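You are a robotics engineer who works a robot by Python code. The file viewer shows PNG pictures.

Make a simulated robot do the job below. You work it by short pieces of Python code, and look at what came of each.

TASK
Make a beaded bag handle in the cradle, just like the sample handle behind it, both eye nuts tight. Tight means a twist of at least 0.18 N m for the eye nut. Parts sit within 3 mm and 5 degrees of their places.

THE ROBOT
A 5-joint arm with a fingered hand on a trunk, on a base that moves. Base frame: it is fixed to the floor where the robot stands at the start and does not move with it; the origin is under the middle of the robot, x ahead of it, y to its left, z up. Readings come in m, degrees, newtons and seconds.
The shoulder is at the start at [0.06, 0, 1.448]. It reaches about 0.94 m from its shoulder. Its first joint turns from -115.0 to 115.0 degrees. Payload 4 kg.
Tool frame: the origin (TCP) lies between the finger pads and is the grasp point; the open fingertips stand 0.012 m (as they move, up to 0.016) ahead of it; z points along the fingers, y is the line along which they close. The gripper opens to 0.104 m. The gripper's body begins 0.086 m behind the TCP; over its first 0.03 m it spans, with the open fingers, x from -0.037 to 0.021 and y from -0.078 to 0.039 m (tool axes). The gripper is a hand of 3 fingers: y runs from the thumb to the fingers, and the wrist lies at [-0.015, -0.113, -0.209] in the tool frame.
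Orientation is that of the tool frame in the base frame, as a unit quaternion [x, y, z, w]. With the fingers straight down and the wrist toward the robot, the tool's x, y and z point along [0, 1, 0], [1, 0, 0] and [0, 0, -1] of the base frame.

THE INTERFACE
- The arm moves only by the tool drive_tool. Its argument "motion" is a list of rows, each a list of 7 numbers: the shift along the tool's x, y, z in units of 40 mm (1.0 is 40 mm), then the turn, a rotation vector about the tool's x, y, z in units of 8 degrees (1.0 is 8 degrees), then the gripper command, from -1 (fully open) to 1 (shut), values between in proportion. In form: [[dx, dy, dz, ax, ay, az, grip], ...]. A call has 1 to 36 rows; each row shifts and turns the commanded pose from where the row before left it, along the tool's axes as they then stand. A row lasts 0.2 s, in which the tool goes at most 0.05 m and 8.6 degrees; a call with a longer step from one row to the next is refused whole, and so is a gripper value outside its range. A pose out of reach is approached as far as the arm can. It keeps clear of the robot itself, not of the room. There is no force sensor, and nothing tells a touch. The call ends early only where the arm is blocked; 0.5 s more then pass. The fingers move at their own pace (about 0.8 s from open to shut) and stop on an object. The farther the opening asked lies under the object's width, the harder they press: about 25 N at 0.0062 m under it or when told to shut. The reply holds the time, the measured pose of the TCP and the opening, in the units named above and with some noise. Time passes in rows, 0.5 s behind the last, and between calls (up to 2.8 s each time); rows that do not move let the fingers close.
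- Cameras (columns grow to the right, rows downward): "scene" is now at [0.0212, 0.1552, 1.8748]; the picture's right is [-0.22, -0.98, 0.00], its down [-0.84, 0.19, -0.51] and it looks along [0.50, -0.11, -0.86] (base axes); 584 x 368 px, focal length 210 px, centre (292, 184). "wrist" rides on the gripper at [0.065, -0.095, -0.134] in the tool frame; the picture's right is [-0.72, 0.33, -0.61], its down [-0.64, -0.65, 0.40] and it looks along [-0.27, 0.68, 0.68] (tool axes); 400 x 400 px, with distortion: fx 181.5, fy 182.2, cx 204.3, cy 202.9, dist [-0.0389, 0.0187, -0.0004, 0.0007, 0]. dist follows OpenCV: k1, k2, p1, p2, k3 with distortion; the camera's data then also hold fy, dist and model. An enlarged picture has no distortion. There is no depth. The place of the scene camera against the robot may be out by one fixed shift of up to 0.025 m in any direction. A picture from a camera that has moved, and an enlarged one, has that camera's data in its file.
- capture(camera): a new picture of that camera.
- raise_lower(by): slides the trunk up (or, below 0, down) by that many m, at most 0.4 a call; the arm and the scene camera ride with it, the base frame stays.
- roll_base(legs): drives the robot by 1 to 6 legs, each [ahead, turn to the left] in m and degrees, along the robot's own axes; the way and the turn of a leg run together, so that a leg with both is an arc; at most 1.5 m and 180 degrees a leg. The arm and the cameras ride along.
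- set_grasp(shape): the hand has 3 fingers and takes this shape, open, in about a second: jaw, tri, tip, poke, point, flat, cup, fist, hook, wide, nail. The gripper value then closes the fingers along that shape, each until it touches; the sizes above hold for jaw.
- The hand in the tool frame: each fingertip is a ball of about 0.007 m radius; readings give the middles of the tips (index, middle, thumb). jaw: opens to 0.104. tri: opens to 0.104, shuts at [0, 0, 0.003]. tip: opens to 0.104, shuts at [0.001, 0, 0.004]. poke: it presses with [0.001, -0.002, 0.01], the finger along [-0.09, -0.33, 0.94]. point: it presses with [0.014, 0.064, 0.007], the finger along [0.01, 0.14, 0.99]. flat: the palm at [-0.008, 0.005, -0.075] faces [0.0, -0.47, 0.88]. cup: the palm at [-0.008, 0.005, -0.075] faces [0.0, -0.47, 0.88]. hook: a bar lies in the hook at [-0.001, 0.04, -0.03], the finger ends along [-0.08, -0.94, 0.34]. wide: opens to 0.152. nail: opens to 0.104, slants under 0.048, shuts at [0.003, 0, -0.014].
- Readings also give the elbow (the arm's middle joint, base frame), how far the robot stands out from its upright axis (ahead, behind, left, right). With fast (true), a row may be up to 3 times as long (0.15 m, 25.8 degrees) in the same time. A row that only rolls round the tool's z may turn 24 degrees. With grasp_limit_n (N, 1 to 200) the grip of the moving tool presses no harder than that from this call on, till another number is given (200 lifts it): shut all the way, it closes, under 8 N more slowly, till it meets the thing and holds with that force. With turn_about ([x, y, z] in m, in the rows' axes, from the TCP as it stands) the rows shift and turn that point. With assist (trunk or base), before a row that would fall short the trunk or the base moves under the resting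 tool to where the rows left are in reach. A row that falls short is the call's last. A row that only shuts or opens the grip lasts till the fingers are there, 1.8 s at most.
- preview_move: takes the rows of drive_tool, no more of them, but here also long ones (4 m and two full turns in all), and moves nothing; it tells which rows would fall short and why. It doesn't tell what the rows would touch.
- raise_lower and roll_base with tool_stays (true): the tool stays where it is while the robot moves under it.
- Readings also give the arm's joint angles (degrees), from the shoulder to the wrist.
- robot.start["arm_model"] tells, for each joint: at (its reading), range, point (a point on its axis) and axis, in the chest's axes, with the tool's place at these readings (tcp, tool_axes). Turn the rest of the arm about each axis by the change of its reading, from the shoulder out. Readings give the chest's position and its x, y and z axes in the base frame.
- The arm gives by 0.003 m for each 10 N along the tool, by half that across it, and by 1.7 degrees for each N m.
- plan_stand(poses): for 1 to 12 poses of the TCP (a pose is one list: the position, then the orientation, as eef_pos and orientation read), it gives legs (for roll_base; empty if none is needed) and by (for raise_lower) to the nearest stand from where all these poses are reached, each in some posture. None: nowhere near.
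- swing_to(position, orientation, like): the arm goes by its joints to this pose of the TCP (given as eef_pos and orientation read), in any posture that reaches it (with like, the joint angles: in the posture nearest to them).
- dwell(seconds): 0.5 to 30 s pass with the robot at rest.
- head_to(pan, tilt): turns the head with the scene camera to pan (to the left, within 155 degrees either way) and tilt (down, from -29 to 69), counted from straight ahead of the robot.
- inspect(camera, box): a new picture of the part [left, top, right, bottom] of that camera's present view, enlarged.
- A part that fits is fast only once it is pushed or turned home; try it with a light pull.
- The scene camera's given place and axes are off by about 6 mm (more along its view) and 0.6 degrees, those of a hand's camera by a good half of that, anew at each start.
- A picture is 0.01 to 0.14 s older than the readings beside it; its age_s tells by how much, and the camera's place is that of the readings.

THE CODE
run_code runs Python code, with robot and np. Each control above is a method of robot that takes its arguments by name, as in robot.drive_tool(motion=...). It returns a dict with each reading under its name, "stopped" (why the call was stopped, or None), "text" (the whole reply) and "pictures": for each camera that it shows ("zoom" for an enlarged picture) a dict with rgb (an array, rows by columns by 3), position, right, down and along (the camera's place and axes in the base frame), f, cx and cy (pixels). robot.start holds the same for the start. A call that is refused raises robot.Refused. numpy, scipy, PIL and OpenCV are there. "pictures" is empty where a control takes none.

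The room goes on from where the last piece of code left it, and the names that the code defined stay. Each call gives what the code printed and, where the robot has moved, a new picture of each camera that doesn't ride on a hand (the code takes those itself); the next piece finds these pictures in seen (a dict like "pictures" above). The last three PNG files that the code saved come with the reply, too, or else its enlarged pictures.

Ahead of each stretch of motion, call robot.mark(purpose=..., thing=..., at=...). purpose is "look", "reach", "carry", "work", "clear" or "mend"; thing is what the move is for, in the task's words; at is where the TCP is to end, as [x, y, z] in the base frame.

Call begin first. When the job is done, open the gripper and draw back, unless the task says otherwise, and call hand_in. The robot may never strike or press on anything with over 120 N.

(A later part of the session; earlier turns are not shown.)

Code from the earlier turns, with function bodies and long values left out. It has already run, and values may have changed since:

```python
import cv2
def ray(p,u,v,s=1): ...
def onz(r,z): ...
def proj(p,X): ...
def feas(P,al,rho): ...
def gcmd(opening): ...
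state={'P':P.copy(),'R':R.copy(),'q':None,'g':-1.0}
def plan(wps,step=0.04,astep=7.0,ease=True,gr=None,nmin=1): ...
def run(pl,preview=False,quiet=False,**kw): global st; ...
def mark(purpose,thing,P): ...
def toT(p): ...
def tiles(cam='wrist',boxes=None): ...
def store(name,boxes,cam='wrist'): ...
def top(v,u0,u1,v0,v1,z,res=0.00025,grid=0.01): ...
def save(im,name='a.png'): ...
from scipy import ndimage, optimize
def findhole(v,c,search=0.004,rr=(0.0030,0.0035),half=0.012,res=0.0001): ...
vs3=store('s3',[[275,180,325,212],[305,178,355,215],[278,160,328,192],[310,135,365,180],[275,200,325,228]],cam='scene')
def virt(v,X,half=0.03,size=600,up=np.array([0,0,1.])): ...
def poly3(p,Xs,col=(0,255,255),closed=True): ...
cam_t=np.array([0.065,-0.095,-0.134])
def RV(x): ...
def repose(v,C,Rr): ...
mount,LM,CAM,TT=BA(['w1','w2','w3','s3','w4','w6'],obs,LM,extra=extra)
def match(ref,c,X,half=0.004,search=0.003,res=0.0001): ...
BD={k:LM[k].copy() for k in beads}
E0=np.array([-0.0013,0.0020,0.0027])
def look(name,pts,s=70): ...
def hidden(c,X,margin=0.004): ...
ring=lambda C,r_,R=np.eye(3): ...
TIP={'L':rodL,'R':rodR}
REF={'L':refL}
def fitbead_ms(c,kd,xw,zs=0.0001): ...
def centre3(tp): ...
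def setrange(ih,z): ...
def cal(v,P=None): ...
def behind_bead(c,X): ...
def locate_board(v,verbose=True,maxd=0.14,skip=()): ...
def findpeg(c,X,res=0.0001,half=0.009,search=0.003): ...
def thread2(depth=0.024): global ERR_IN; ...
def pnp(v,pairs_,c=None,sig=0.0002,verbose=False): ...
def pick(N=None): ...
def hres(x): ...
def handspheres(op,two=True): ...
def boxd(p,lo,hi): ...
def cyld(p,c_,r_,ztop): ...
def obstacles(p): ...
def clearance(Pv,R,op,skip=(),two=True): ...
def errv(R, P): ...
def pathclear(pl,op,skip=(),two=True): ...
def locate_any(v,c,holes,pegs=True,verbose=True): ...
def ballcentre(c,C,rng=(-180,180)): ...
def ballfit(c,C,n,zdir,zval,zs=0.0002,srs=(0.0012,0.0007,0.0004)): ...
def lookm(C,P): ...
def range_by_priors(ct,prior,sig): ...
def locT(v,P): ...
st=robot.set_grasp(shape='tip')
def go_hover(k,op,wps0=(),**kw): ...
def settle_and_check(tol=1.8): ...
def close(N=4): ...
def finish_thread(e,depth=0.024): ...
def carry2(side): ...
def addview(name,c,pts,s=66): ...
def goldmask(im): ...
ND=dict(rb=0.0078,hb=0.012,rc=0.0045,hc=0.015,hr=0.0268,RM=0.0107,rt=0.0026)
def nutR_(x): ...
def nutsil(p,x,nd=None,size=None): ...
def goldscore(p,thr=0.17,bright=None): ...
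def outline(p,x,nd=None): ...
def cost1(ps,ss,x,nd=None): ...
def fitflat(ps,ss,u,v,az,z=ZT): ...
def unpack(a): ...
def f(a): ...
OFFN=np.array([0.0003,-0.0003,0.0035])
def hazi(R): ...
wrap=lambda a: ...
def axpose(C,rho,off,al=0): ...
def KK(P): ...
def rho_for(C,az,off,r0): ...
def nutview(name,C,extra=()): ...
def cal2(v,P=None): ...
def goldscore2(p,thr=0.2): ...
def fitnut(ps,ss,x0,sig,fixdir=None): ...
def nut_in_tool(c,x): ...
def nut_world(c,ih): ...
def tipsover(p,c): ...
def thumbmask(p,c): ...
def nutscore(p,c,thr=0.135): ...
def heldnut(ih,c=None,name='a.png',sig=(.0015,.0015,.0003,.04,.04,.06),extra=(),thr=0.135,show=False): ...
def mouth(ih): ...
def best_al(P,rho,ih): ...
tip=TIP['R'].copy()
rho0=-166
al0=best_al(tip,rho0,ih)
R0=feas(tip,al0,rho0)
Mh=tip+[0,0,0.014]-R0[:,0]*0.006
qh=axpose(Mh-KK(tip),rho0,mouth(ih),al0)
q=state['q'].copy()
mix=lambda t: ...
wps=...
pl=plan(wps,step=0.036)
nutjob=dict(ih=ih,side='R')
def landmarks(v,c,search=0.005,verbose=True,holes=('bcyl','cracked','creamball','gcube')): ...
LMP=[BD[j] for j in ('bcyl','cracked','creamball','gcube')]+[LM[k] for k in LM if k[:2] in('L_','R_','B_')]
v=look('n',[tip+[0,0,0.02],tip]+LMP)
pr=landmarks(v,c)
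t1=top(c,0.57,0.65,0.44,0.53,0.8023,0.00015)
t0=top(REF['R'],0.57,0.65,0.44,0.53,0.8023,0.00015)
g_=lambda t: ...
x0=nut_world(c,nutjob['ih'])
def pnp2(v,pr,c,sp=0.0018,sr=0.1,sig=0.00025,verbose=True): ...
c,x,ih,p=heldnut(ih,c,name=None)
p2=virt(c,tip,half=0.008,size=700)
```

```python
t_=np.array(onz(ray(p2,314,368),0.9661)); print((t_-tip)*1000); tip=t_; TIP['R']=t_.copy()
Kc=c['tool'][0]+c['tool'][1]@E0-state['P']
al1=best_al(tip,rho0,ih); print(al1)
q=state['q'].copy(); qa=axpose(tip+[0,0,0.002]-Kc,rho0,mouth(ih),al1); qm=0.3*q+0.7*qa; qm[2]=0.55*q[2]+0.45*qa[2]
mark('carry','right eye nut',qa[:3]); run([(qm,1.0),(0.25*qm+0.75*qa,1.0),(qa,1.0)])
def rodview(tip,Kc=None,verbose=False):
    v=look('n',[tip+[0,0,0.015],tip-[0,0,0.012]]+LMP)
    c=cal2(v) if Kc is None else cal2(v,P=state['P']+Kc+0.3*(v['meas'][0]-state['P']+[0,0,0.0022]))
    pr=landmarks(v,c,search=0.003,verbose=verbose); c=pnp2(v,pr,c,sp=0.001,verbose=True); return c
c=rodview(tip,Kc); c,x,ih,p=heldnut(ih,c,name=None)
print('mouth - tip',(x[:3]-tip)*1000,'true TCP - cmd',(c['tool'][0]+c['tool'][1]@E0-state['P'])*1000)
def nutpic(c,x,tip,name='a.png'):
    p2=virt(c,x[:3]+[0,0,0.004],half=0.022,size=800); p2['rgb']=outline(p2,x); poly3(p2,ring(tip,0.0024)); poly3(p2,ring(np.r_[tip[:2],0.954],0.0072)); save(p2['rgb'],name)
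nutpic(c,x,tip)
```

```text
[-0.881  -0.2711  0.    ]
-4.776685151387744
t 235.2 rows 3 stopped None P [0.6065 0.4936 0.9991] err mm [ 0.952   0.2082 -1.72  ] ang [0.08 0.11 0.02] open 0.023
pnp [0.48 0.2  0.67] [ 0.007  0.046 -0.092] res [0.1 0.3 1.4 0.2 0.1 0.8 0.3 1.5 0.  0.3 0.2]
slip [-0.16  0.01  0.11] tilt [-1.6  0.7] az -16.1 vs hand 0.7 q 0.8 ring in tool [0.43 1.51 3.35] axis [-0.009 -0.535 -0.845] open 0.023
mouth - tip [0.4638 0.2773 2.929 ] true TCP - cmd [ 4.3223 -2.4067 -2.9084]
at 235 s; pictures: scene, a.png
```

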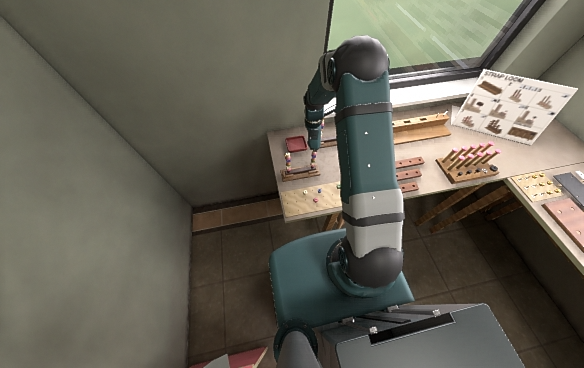

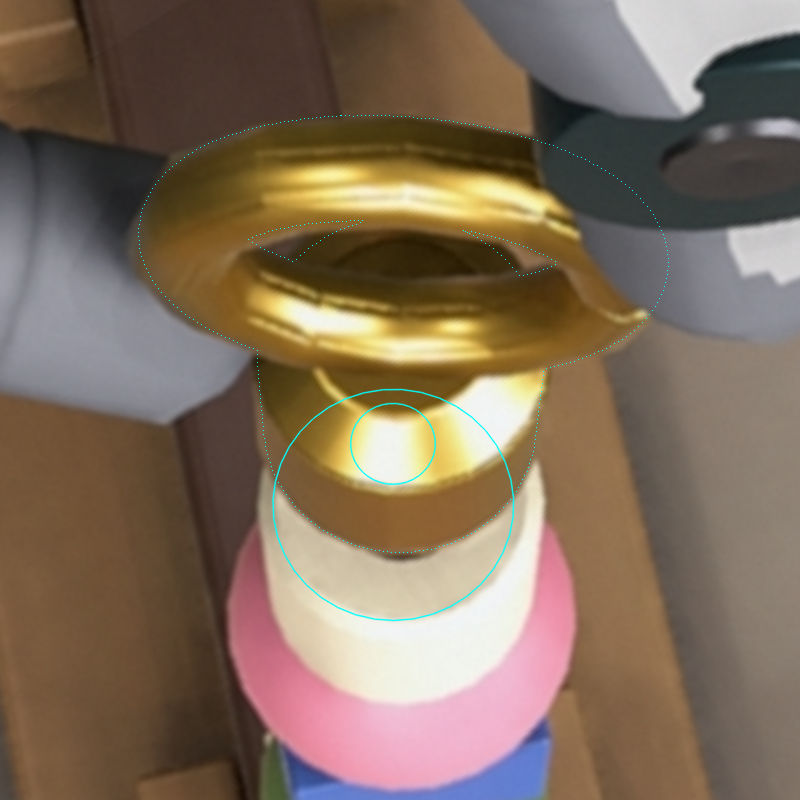

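```python
Kc=c['tool'][0]+c['tool'][1]@E0-state['P']; ih_free=ih
def lower(dz,dxy=(0,0),n=3):
    global c,x,ih
    q=state['q'].copy(); qb=q+[dxy[0],dxy[1],-dz,0,0]; mark('carry',('right' if nutjob['side']=='R' else 'left')+' eye nut',qb[:3]); run(plan([qb],step=0.04,nmin=n))
    c=rodview(tip,Kc); c,x,ih,p=heldnut(ih,c,name=None,sig=(.0015,.0015,.001,.04,.04,.06))
    print('mouth - tip',(x[:3]-tip)*1000,'true TCP - cmd',(c['tool'][0]+c['tool'][1]@E0-state['P'])*1000,st['fingertips']); nutpic(c,x,tip)
lower(0.006,(-0.0002,-0.0001))
```

```text
t 236.1 rows 3 stopped None P [0.607  0.4935 0.9931] err mm [ 1.6484  0.2484 -1.72  ] ang [0.08 0.11 0.03] open 0.023
pnp [-0.07  0.23 -0.18] [0.007 0.027 0.017] res [0.1 0.1 1.2 0.1 0.1 0.6 1.2 0.1 0.3 0.1]
slip [-0.11 -0.27  0.58] tilt [-1.8  0.8] az -16.4 vs hand 0.3 q 0.81 ring in tool [0.69 1.18 2.89] axis [-0.011 -0.537 -0.844] open 0.023
mouth - tip [ 0.4958  0.1823 -2.5282] true TCP - cmd [ 4.6461 -2.0746 -2.9468] [[0.0, 0.0177, 0.004], [-0.0076, -0.0024, -0.0567], [-0.0013, -0.0179, 0.0017]]
at 236 s; pictures: scene, a.png
```

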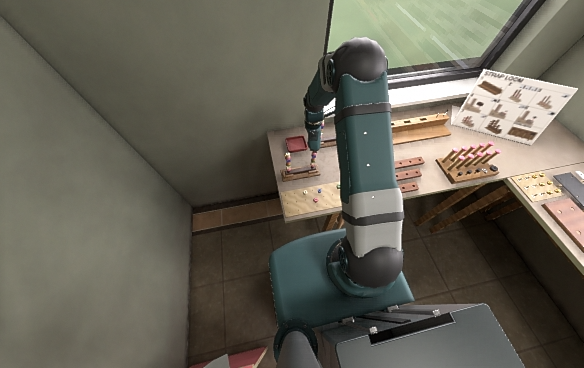

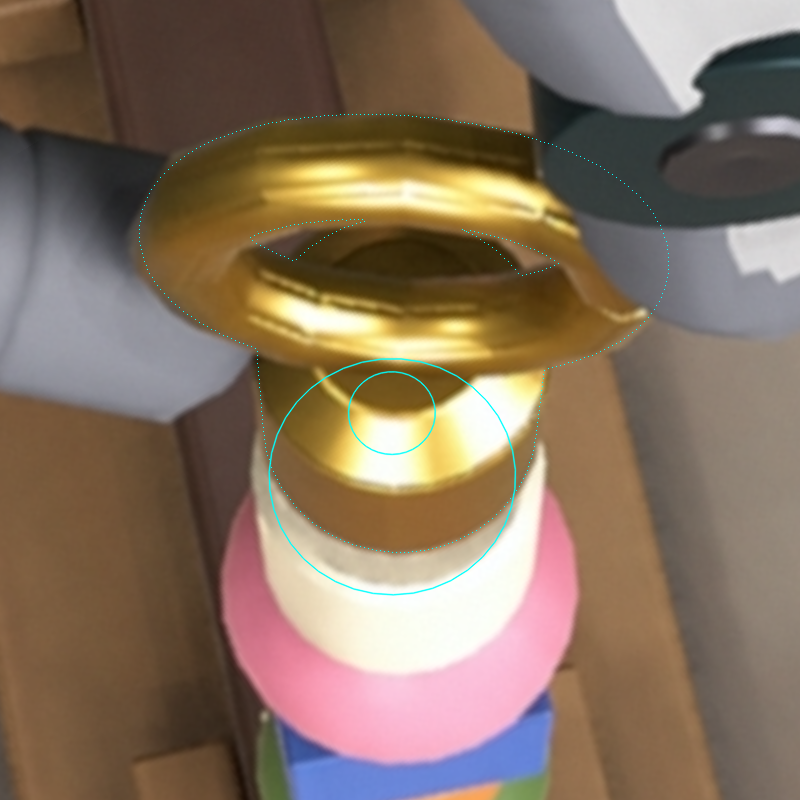

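```python
def handview(c,half=0.024,size=800):
    P_,R_=c['tool']; return virt(c,P_+R_@(np.array([0,0.006,0.012])+E0),half=half,size=size,up=-R_[:,2]*0.8-R_[:,1]*0.6)
HV=[handview(c)]; ih=ih_free
def lower(dz,dxy=(0,0),n=2):
    global c,x,ih
    q=state['q'].copy(); qb=q+[dxy[0],dxy[1],-dz,0,0]; mark('carry',('right' if nutjob['side']=='R' else 'left')+' eye nut',qb[:3]); run(plan([qb],step=0.04,nmin=n))
    c=rodview(tip,Kc); c,x,ih,p=heldnut(ih,c,name=None,sig=(.0015,.0015,.0001,.04,.04,.06))
    print('mouth - tip',(x[:3]-tip)*1000,'true TCP - cmd',(c['tool'][0]+c['tool'][1]@E0-state['P'])*1000,st['fingertips']); HV.append(handview(c)); save(np.hstack([HV[-2]['rgb'],HV[-1]['rgb']]),'a.png')
lower(0.003)
```

```text
t 236.9 rows 2 stopped None P [0.6075 0.4925 0.99  ] err mm [ 2.1984 -0.7043 -1.82  ] ang [0.08 0.11 0.03] open 0.023
pnp [-0.45 -0.32  0.1 ] [-0.025  0.076 -0.062] res [0.1 0.2 1.3 0.  0.  0.6 1.4 0.1 0.2 0.1]
slip [-0.07  0.06 -0.  ] tilt [-1.3  0.8] az -16.5 vs hand 0.3 q 0.8 ring in tool [0.51 1.45 3.39] axis [-0.005 -0.54  -0.842] open 0.023
mouth - tip [ 0.3072 -0.4416 -5.8969] true TCP - cmd [ 4.3723 -3.0318 -2.7352] [[0.0, 0.0177, 0.004], [-0.0076, -0.0024, -0.0567], [-0.0013, -0.0179, 0.0017]]
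at 237 s; pictures: scene, a.png
```

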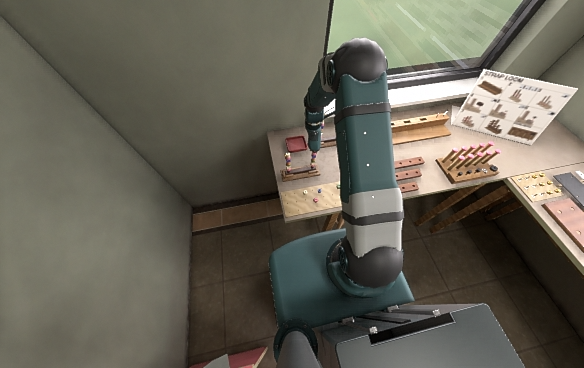

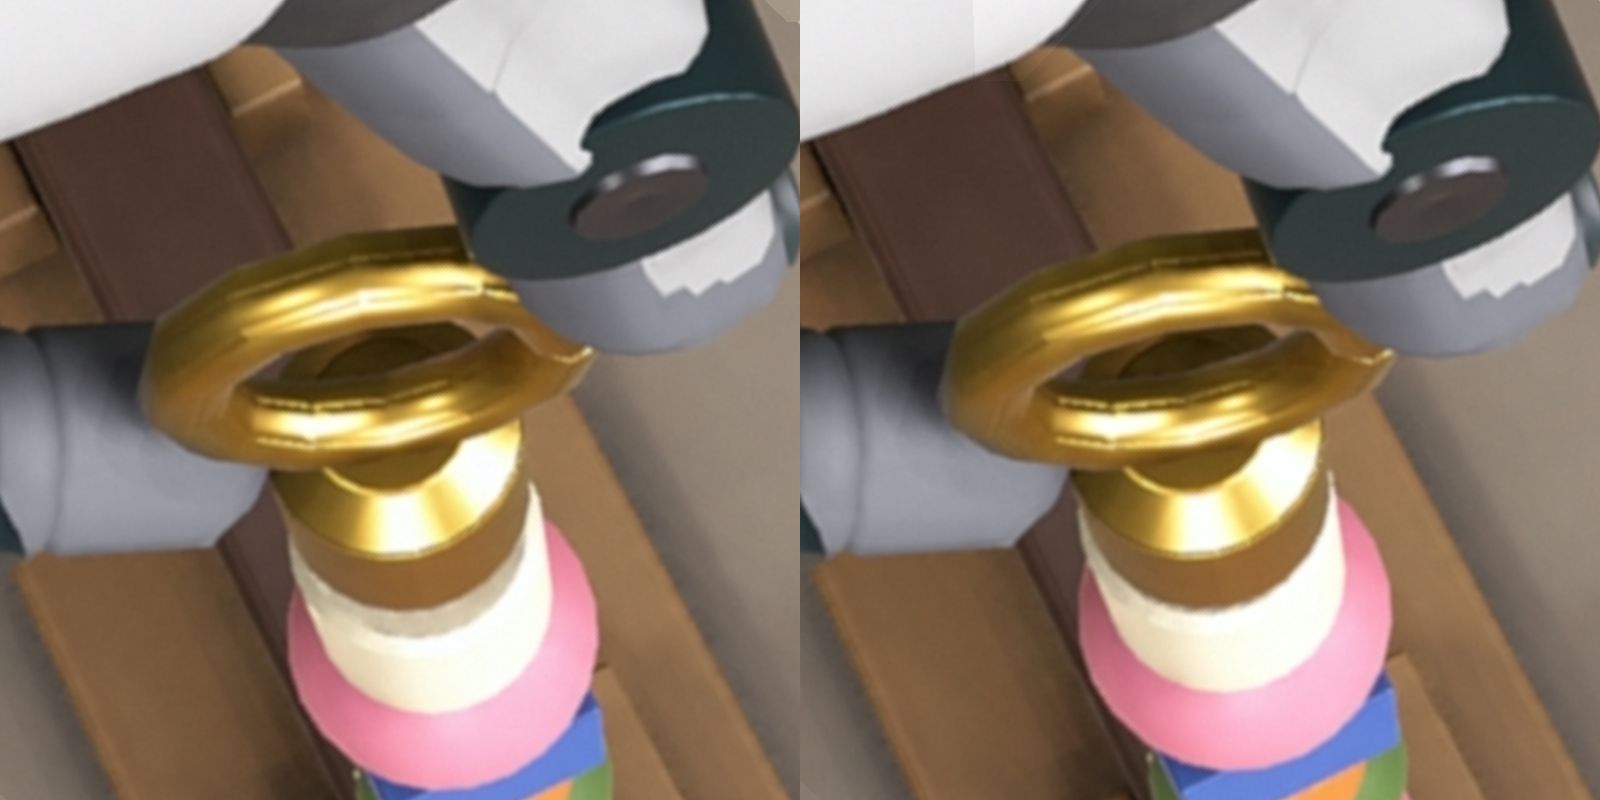

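```python
lower(0.0025)
```

```text
t 237.6 rows 2 stopped None P [0.6071 0.4932 0.987 ] err mm [ 1.7984 -0.0114 -2.32  ] ang [0.08 0.11 0.03] open 0.023
pnp [-0.19 -0.01  0.03] [-0.006  0.058 -0.06 ] res [0.  0.2 1.3 0.  0.1 0.4 1.8 0.1 0.3 0.2]
slip [ 0.08 -0.14  0.01] tilt [-1.3  0.5] az -17.6 vs hand -0.8 q 0.79 ring in tool [0.7  1.46 3.38] axis [-0.001 -0.536 -0.844] open 0.023
mouth - tip [ 0.5709 -0.018  -8.5829] true TCP - cmd [ 4.5634 -2.4493 -2.9332] [[0.0, 0.0177, 0.004], [-0.0076, -0.0024, -0.0567], [0.0011, -0.0175, 0.0021]]
at 238 s; pictures: scene, a.png
```

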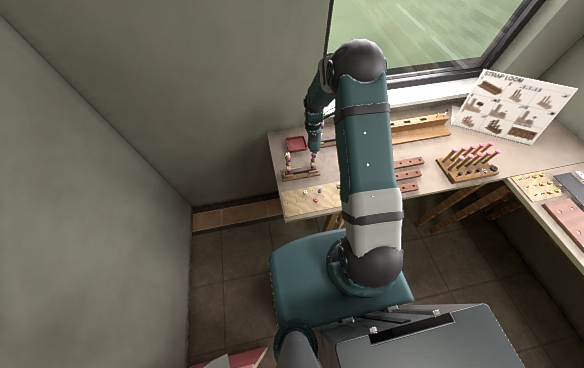

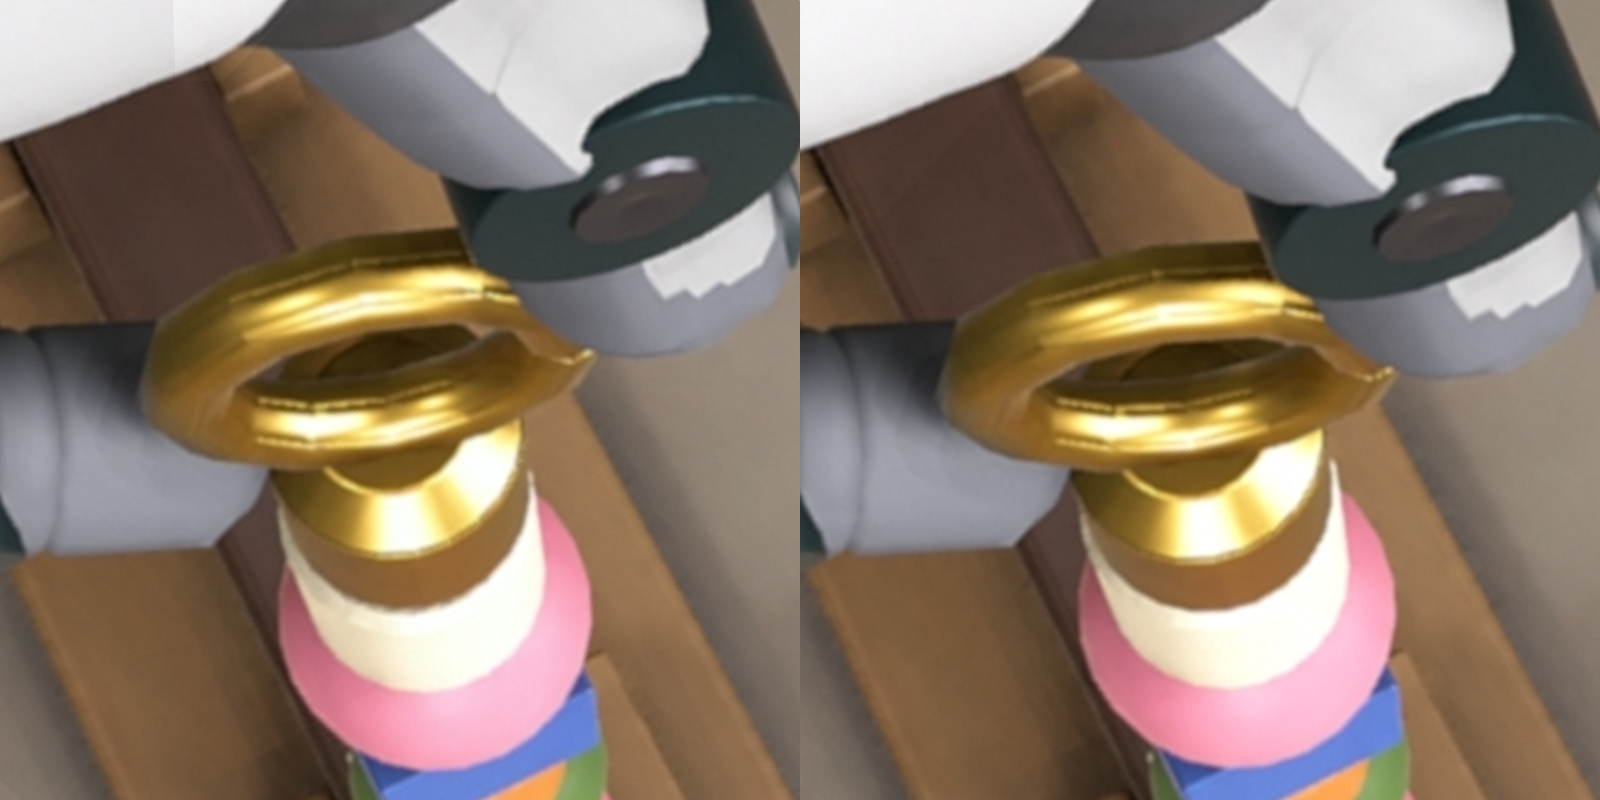

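```python
lower(0.0015,n=1)
```

```text
t 238.0 rows 1 stopped None P [0.6071 0.4933 0.9866] err mm [ 1.7484  0.0752 -1.22  ] ang [-0.04 -0.08 -0.09] open 0.023
pnp [-0.19 -0.09  0.65] [ 0.023  0.072 -0.046] res [0.  0.3 1.3 0.  0.1 1.8 0.1 0.3 0.2]
slip [-0.02  0.01  0.01] tilt [-1.3  0.5] az -17.7 vs hand -1.0 q 0.8 ring in tool [0.68 1.48 3.34] axis [-0.002 -0.535 -0.845] open 0.023
mouth - tip [ 0.4858  0.0339 -9.0888] true TCP - cmd [ 4.4958 -2.4157 -1.9531] [[0.0, 0.0177, 0.004], [-0.0076, -0.0024, -0.0567], [0.0011, -0.0175, 0.0021]]
at 238 s; pictures: scene, a.png
```

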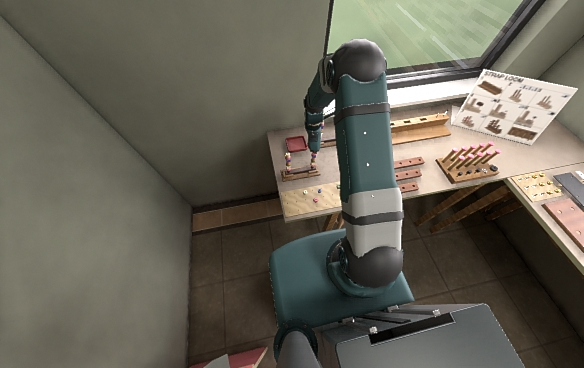

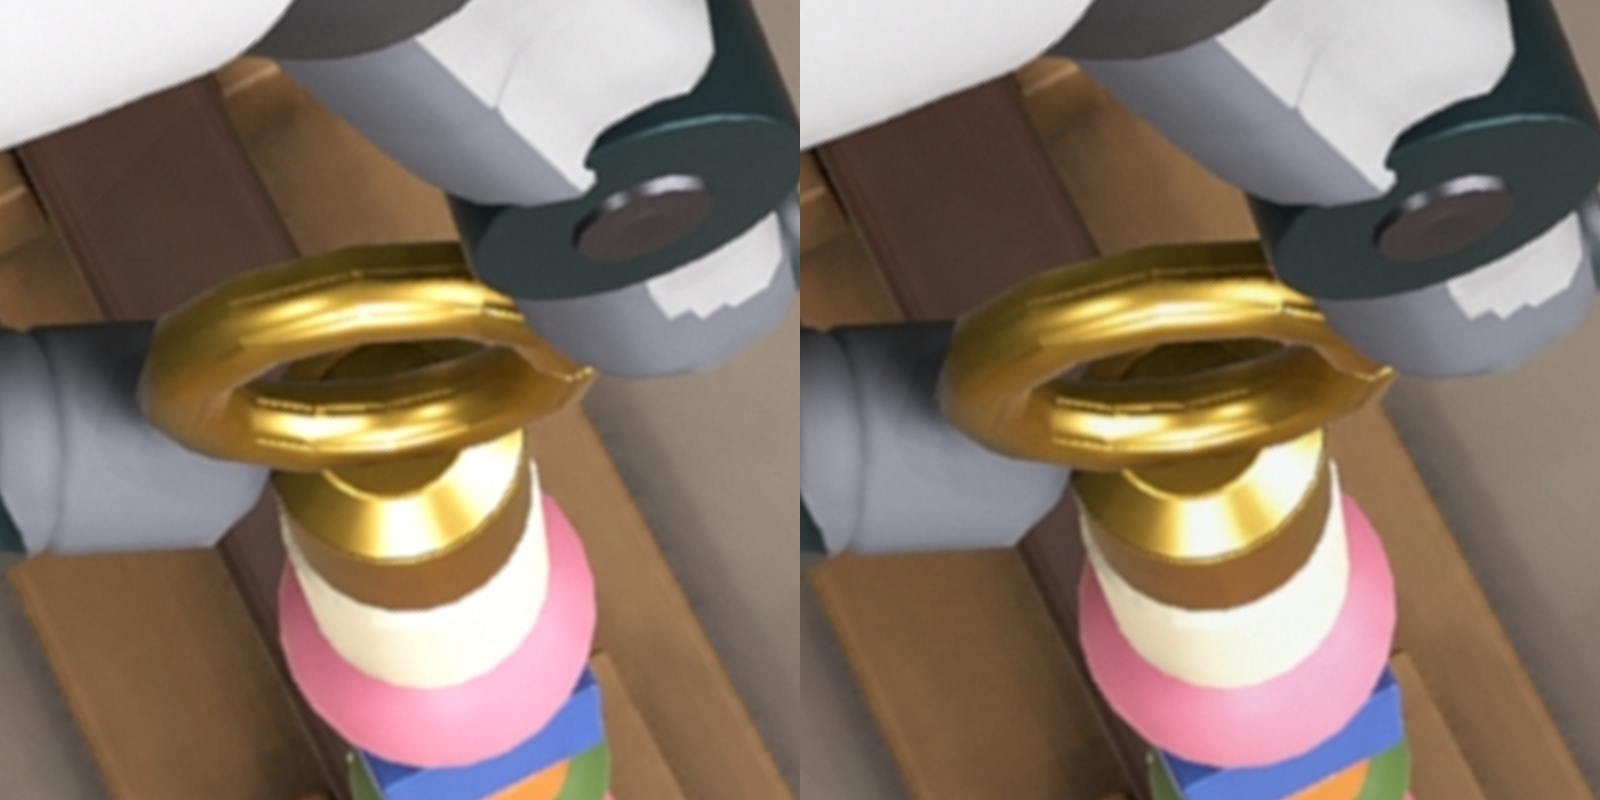

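```python
def sceneview(X,half=0.03,size=700):
    sv=store('s',[],cam='scene'); px=proj(sv['base'],X)[0]; b=[int(px[0]-48),int(px[1]-30),int(px[0]+49),int(px[1]+31)]
    sv['tiles']=tiles('scene',[b]); sc=repose(sv,CAM['s3'][0]+(sv['base']['position']-vs3['base']['position']),CAM['s3'][1]); return sc,virt(sc,X,half=half,size=size)
sc,ps=sceneview(np.r_[tip[:2],0.955]); print(sc['base']['position']); save(ps['rgb'],'a.png')
```

```text
[0.0254 0.7125 1.7011]
at 238 s; pictures: a.png
```

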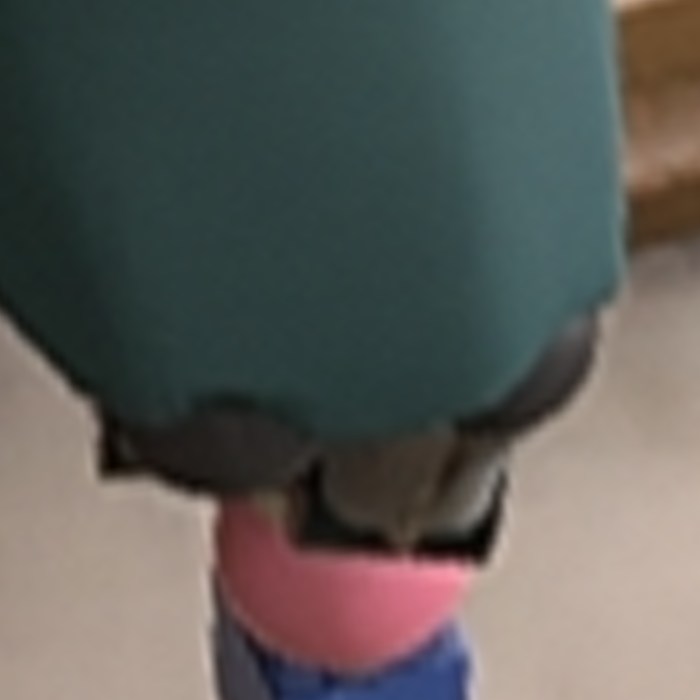

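```python
Kc=np.array([0.0044,-0.0024,-0.0028]); AX=tip[:2]+[0.0003,0]
q=state['q'].copy(); Cn=np.r_[AX,x[2]-0.0005+ND['hr']]; qb=axpose(Cn-Kc,-169,OFFN,0)
print(q,qb)
mark('work','right eye nut',qb[:3]); g=gcmd(0.034); run([(q,g),(0.4*q+0.6*qb,g),(qb,g)])
c=rodview(tip,Kc)
def onrod(c,z0,az0,sz=0.002,name='a.png',thr=0.135,ax=None):
    ax=AX if ax is None else ax
    x0=np.r_[ax,z0,0,0,np.radians(az0)]; p=virt(c,x0[:3]+[0,0,0.016],half=0.03,size=500); s=nutscore(p,c,thr)
    x,q_=fitnut([p],[s],x0,(.0015,.0015,sz,.02,.02,.15)); ih=nut_in_tool(c,x)
    print('nut',((x[:3]-np.r_[ax,0.954])*1000).round(2),'tilt',np.degrees(x[3:5]).round(1),'az',round(np.degrees(x[5]),1),'vs hand',round((np.degrees(x[5])-hazi(c['tool'][1])+90)%180-90,1),'q',round(q_,2),'ring in tool',(ih['c']*1000).round(2),'open',st['opening'])
    p2=virt(c,x[:3]+[0,0,0.008],half=0.026,size=800); p2['rgb']=outline(p2,x)
    if name: save(p2['rgb'],name)
    return x,ih
x,ih=onrod(c,x[2]-0.0005,np.degrees(x[5]),sz=0.0005); print('true TCP - cmd',(c['tool'][0]+c['tool'][1]@E0-state['P'])*1000)
HV.append(handview(c)); save(np.hstack([HV[-2]['rgb'],HV[-1]['rgb']]),'b.png')
```

```text
[   0.6053    0.4933    0.9878   -4.7767 -166.    ] [   0.6031    0.4926    0.9872    0.     -169.    ]
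t 239.7 rows 3 stopped None P [0.6037 0.4927 0.9862] err mm [ 0.6334  0.0617 -0.9891] ang [0.04 0.26 0.02] open 0.0351
pnp [-0.18  0.04  0.26] [ 0.024  0.041 -0.001] res [0.1 0.2 1.2 0.  0.1 1.6 0.1 0.4 0.1]
nut [0.12 0.18 3.14] tilt [-0.7  0.2] az -19.2 vs hand -4.6 q 0.89 ring in tool [-0.13 -0.51  3.65] open 0.0351
true TCP - cmd [ 4.2854 -2.2671 -2.1643]
at 240 s; pictures: scene, a.png, b.png
```

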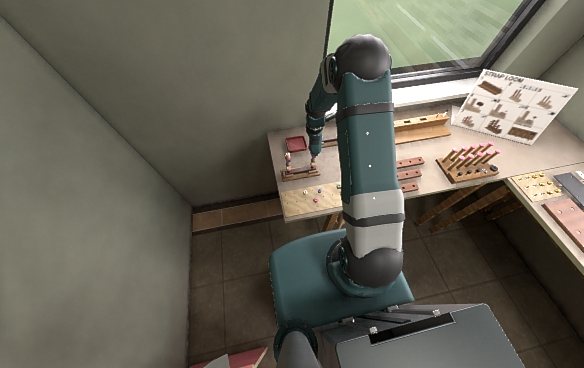

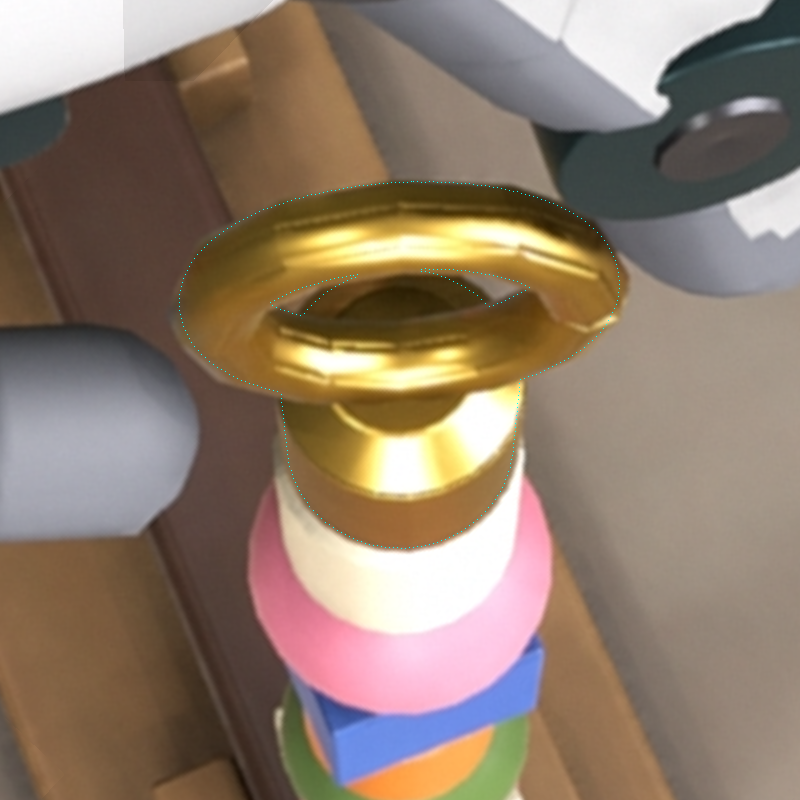

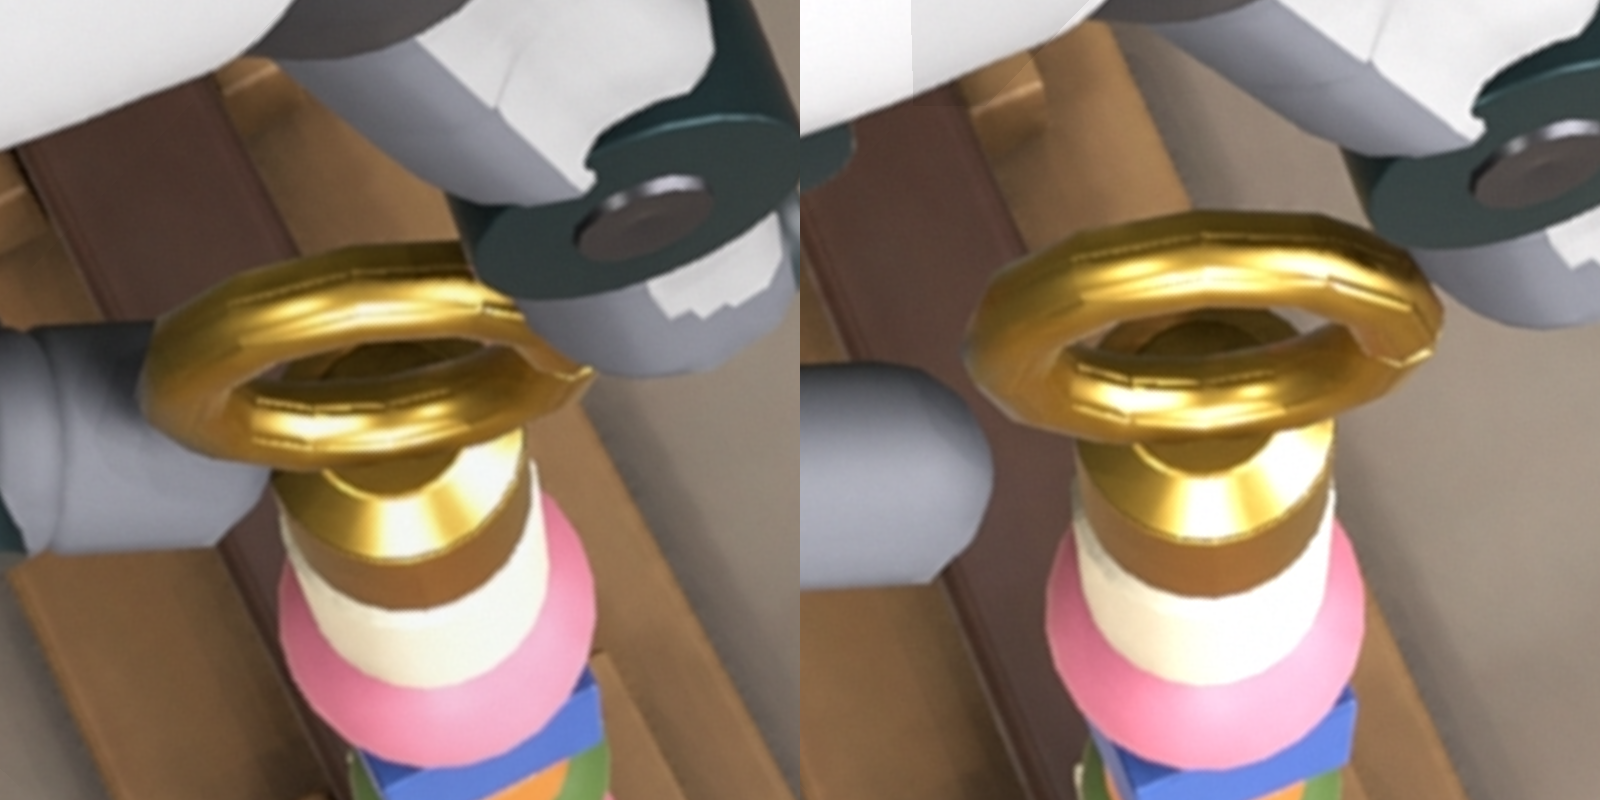

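```python
K0=np.array([0.0038,-0.0016,-0.0026]); DD=np.array([0.0007,-0.0005,0])
def Kof(R): return K0+R@DD
zn=x[2]; q=state['q'].copy(); qb=axpose(np.r_[AX,zn+ND['hr']]-K0,-166,OFFN+DD,0); print((qb-q)[:3]*1000)
qb[:3]=q[:3]+[0,0.0002,0]
run([(qb,gcmd(0.031)),(qb,1.0)],grasp_limit_n=8,quiet=True)
c=rodview(tip,Kof(state['R'])); x,ih=onrod(c,zn,np.degrees(x[5]),sz=0.0003); print(st['fingertips'],'true TCP - cmd',(c['tool'][0]+c['tool'][1]@E0-state['P'])*1000)
```

```text
[0.4773 0.0944 0.1283]
pnp [-0.03  0.04  0.05] [ 0.019  0.023 -0.062] res [0.1 0.1 1.2 0.1 0.1 1.8 0.2 0.2 0.1]
nut [-1.9   0.1   3.26] tilt [-0.7 -0.7] az -19.5 vs hand -2.4 q 0.79 ring in tool [0.54 1.33 2.61] open 0.0222
[[0.0001, 0.0154, 0.004], [-0.0095, -0.0036, -0.0522], [0.0005, -0.0179, 0.0024]] true TCP - cmd [ 4.0809 -2.3874 -1.7836]
at 241 s; pictures: scene, a.png
```

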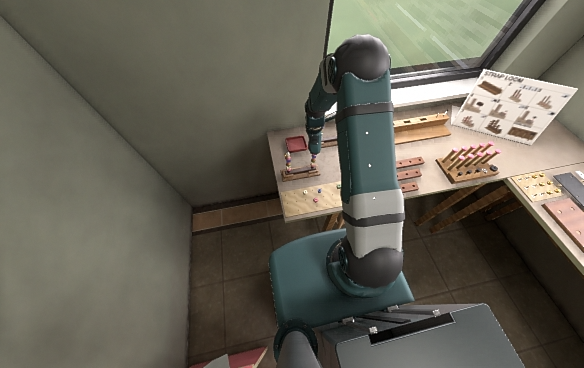

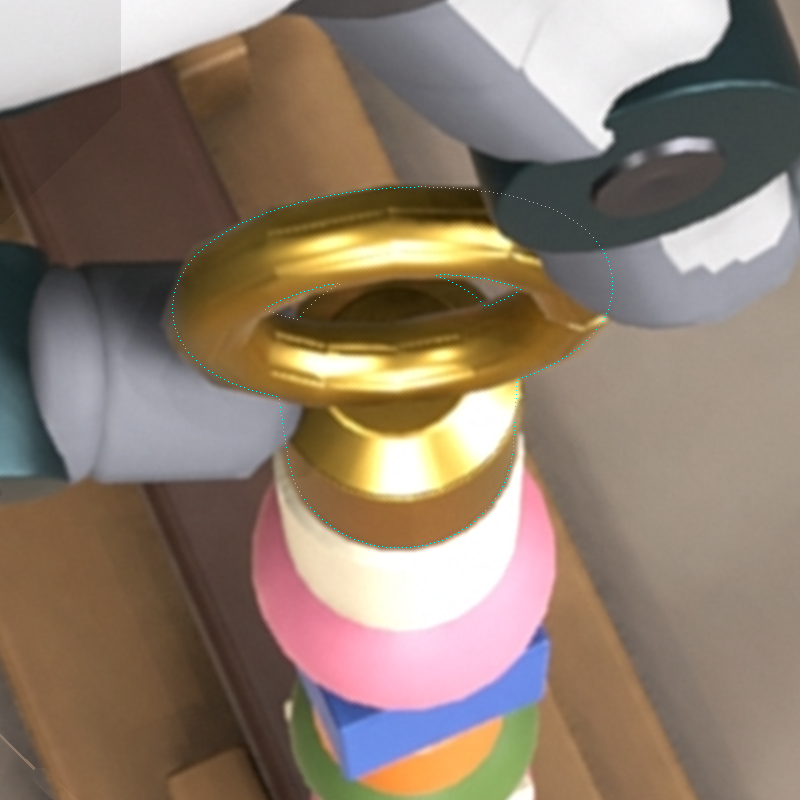

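```python
def stroke(off,r0,r1,z0,z1,g=1.0,dr=8.2,blend=3):
    """turn about the rod axis AX; z: height of the nut's mouth"""
    n=int(np.ceil(abs(r1-r0)/dr)); q0=state['q'].copy(); e0=q0-axpose(np.r_[AX,z0+ND['hr']]-K0,q0[4],off+DD,0); e0[4]=0; pl=[]
    for i in range(1,n+1):
        t=i/n; qq=axpose(np.r_[AX,z0+(z1-z0)*t+ND['hr']]-K0,r0+(r1-r0)*t,off+DD,0)+e0*max(0,1-i/blend); pl.append((qq,g))
    return pl
off=ih['c'].copy()
pl=stroke(off,-166,0,zn-0.0003,zn-0.0010); print(len(pl),run(pl,preview=True)); print(pathclear(pl,0.024,skip=['rodR','stackR'],two=False)); print((pl[0][0]-state['q'])[:3]*1000)
mark('work','right eye nut',pl[-1][0][:3]); run(pl)
c=rodview(tip,Kof(state['R'])); x,ih=onrod(c,zn-0.0005,hazi(c['tool'][1])-182,sz=0.0004); print(st['fingertips'],'true TCP - cmd',(c['tool'][0]+c['tool'][1]@E0-state['P'])*1000,Kof(state['R'])*1000)
sc,ps=sceneview(np.r_[tip[:2],0.955]); save(ps['rgb'],'b.png')
```

```text
21 every row is in reach
fingertips at the last pose, as now bent (base frame): [[0.78, 0.114, 0.972], [0.789, 0.096, 1.029], [0.759, 0.13, 0.993]]
[(66.2, 'rodL', 'f'), (68.9, 'stackL', 'f'), (97.1, 'sample0.40', 'h'), (150.9, 'cradle', 'f'), (172.9, 'plate', 'f')]
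[ 0.9622 -0.0918 -0.0001]
t 246.2 rows 21 stopped None P [0.61   0.4889 0.9872] err mm [ 3.3491 -0.6828  0.6113] ang [-0.01 -0.18 -0.1 ] open 0.0173
pnp [ 0.73 -0.28 -0.51] [ 0.022 -0.076 -0.004] res [0.1 0.1 1.4 0.2 0.1 1.1 2.6 2.  2.1]
nut [-2.42  4.72  2.62] tilt [2.3 0.3] az -138.8 vs hand 49.2 q 0.55 ring in tool [ 4.02 -2.6   5.34] open 0.0173
[[0.0013, 0.0097, 0.0035], [-0.0091, -0.0025, -0.0594], [-0.0007, -0.0137, 0.0024]] true TCP - cmd [ 5.4605 -1.2673 -2.0157] [ 3.5023 -0.8511 -2.2991]
at 246 s; pictures: scene, a.png, b.png
```

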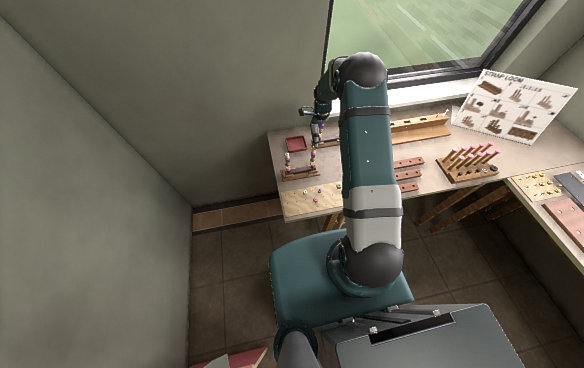

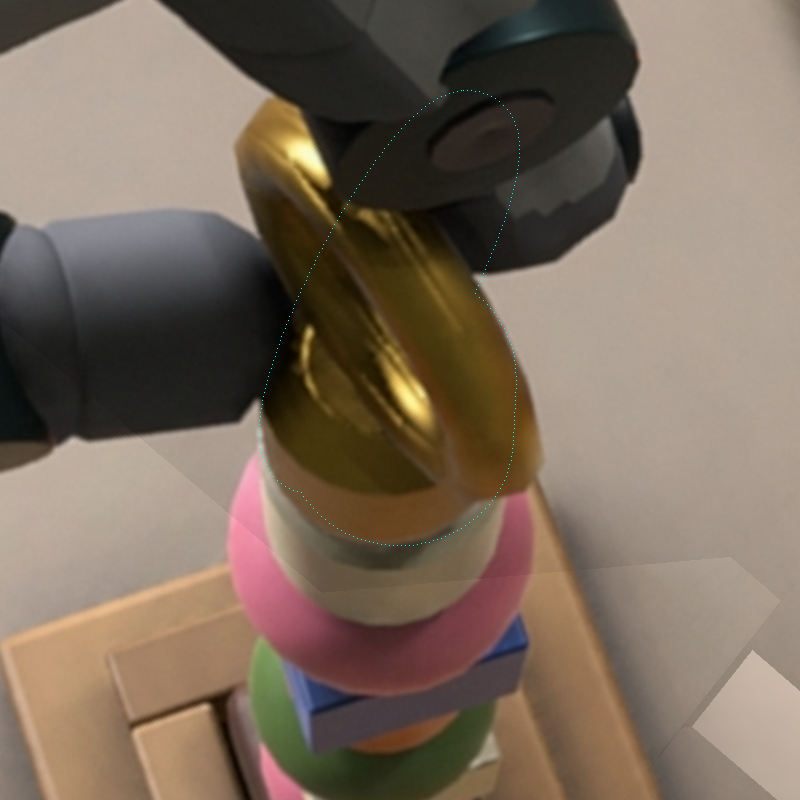

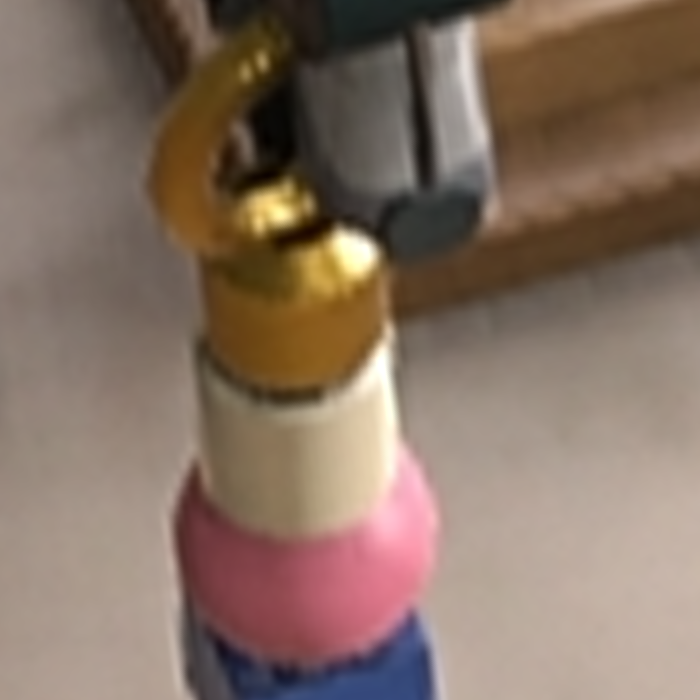

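```python
res=[]
for da in (60,90,120):
    x_,ih_=onrod(c,zn-0.0003,hazi(c['tool'][1])+da,sz=0.0004,name=None,ax=AX+[-0.001,0.004]); 
    p=virt(c,x_[:3]+[0,0,0.016],half=0.03,size=500); res.append((cost1([p],[nutscore(p,c)],x_),x_,ih_))
_,x,ih=min(res,key=lambda r:r[0]); print((x[:2]-AX)*1000,np.degrees(x[3:]))
p2=virt(c,x[:3]+[0,0,0.008],half=0.026,size=700); p2['rgb']=outline(p2,x); tipsover(p2,c)
p3=virt(c,np.array([0.61,0.55,0.81]),half=0.11,size=700)
for X in (TIP['L'],): poly3(p3,ring(X,0.0024))
save(np.hstack([p2['rgb'],p3['rgb']]),'a.png')
sc,ps=sceneview(np.array([0.61,0.55,0.87]),half=0.13,size=900)
for X in (TIP['L'],TIP['R']): poly3(ps,np.array([X,X-[0,0,0.156]]))
save(ps['rgb'],'b.png')
```

```text
nut [-1.94  1.03  3.01] tilt [2.8 3.9] az 50.9 vs hand 58.8 q 0.86 ring in tool [ 4.26 -1.97  4.46] open 0.0173
nut [-0.36  0.43  3.03] tilt [ 0. -1.] az 106.5 vs hand -65.6 q 1.05 ring in tool [ 4.8  -2.54  4.76] open 0.0173
nut [-0.43  0.42  2.99] tilt [ 0.2 -0.8] az 106.6 vs hand -65.5 q 0.89 ring in tool [ 4.71 -2.51  4.79] open 0.0173
[-1.4262  4.4175] [  0.2188  -0.8169 106.6029]
at 246 s; pictures: a.png, b.png
```

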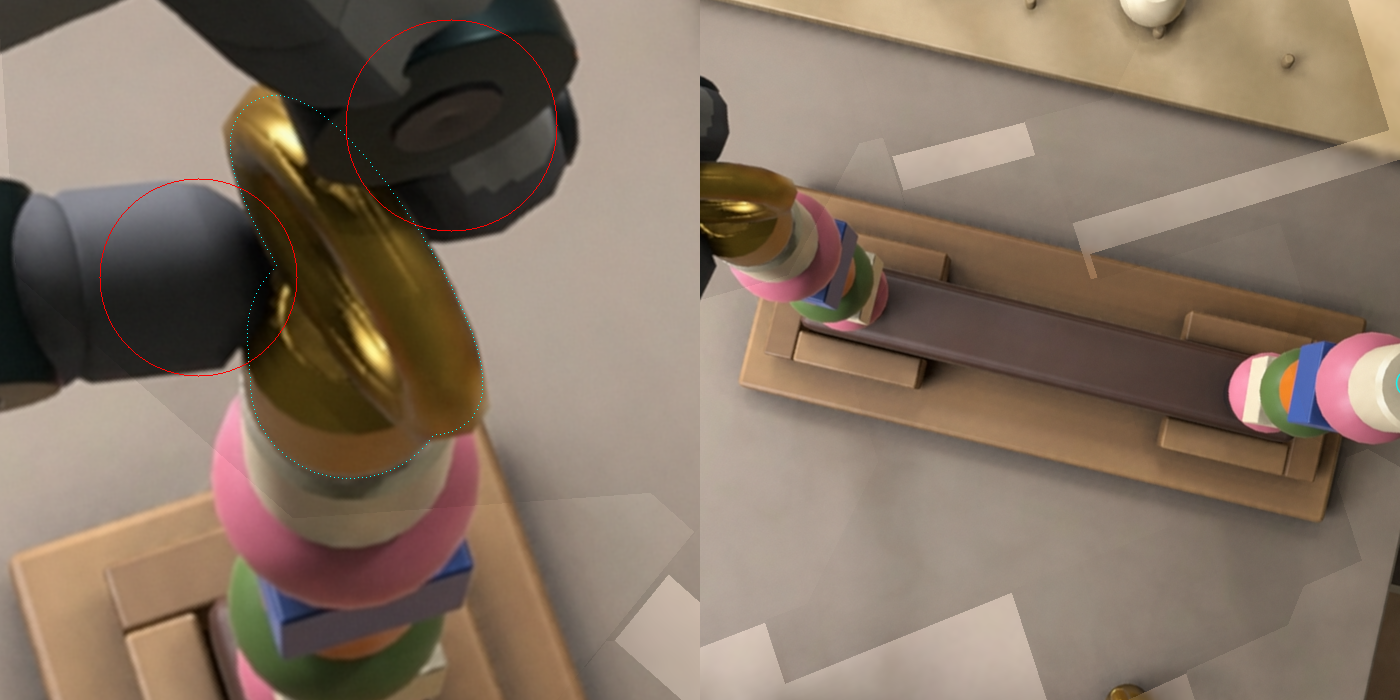

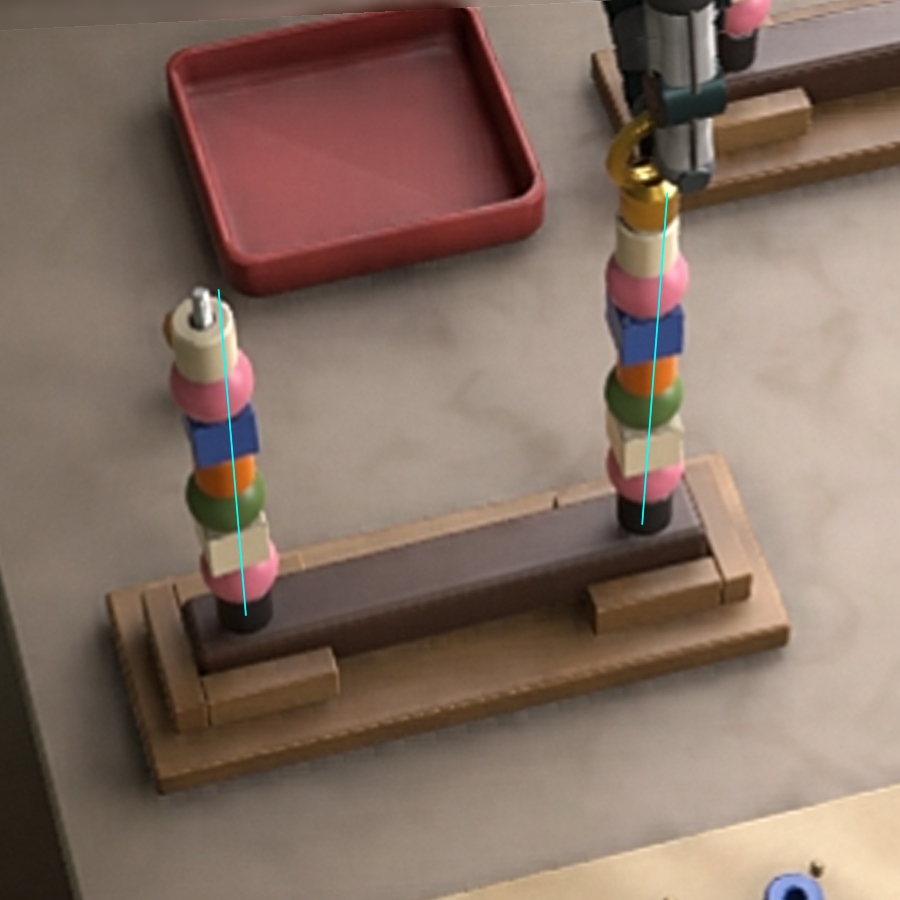

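```python
OFFF=np.array([0.0,0.0003,0.0045])
q=state['q'].copy(); qb=axpose(np.r_[AX,zn-0.0006+ND['hr']]-K0,0,OFFF+DD,0); print((qb-q)[:3]*1000)
mark('mend','right eye nut',qb[:3]); g=gcmd(0.018); run([(q,g),(qb,g)],grasp_limit_n=3)
c=rodview(tip,Kof(state['R'])); x,ih=onrod(c,zn-0.0005,106.6,sz=0.0006); print(st['fingertips'],'true TCP - cmd',(c['tool'][0]+c['tool'][1]@E0-state['P'])*1000,Kof(state['R'])*1000)
sc,ps=sceneview(np.array([0.61,0.55,0.87]),half=0.13,size=800)
for X in (TIP['L'],TIP['R']): poly3(ps,np.array([X,X-[0,0,0.156]]))
sc,ps2=sceneview(np.r_[tip[:2],0.955],size=800)
save(np.hstack([ps['rgb'],ps2['rgb']]),'b.png')
```

```text
[2.0195 0.2685 1.2884]
t 247.1 rows 2 stopped None P [0.6102 0.4898 0.9855] err mm [ 1.5858  0.005  -2.3771] ang [-0.09  0.22  0.11] open 0.0168
pnp [ 0.28  0.09 -0.97] [ 0.061 -0.087  0.011] res [0.2 0.1 1.4 0.2 0.2 2.6 2.1 2.2]
nut [-0.74  4.03  2.85] tilt [ 0.3 -0.8] az 106.4 vs hand -65.8 q 0.94 ring in tool [ 3.32 -2.63  4.94] open 0.0168
[[0.0008, 0.0118, 0.0039], [-0.0091, -0.0025, -0.0594], [-0.0019, -0.0162, 0.0023]] true TCP - cmd [ 4.5317 -0.5844 -3.4164] [ 3.5015 -0.8514 -2.2991]
at 247 s; pictures: scene, a.png, b.png
```

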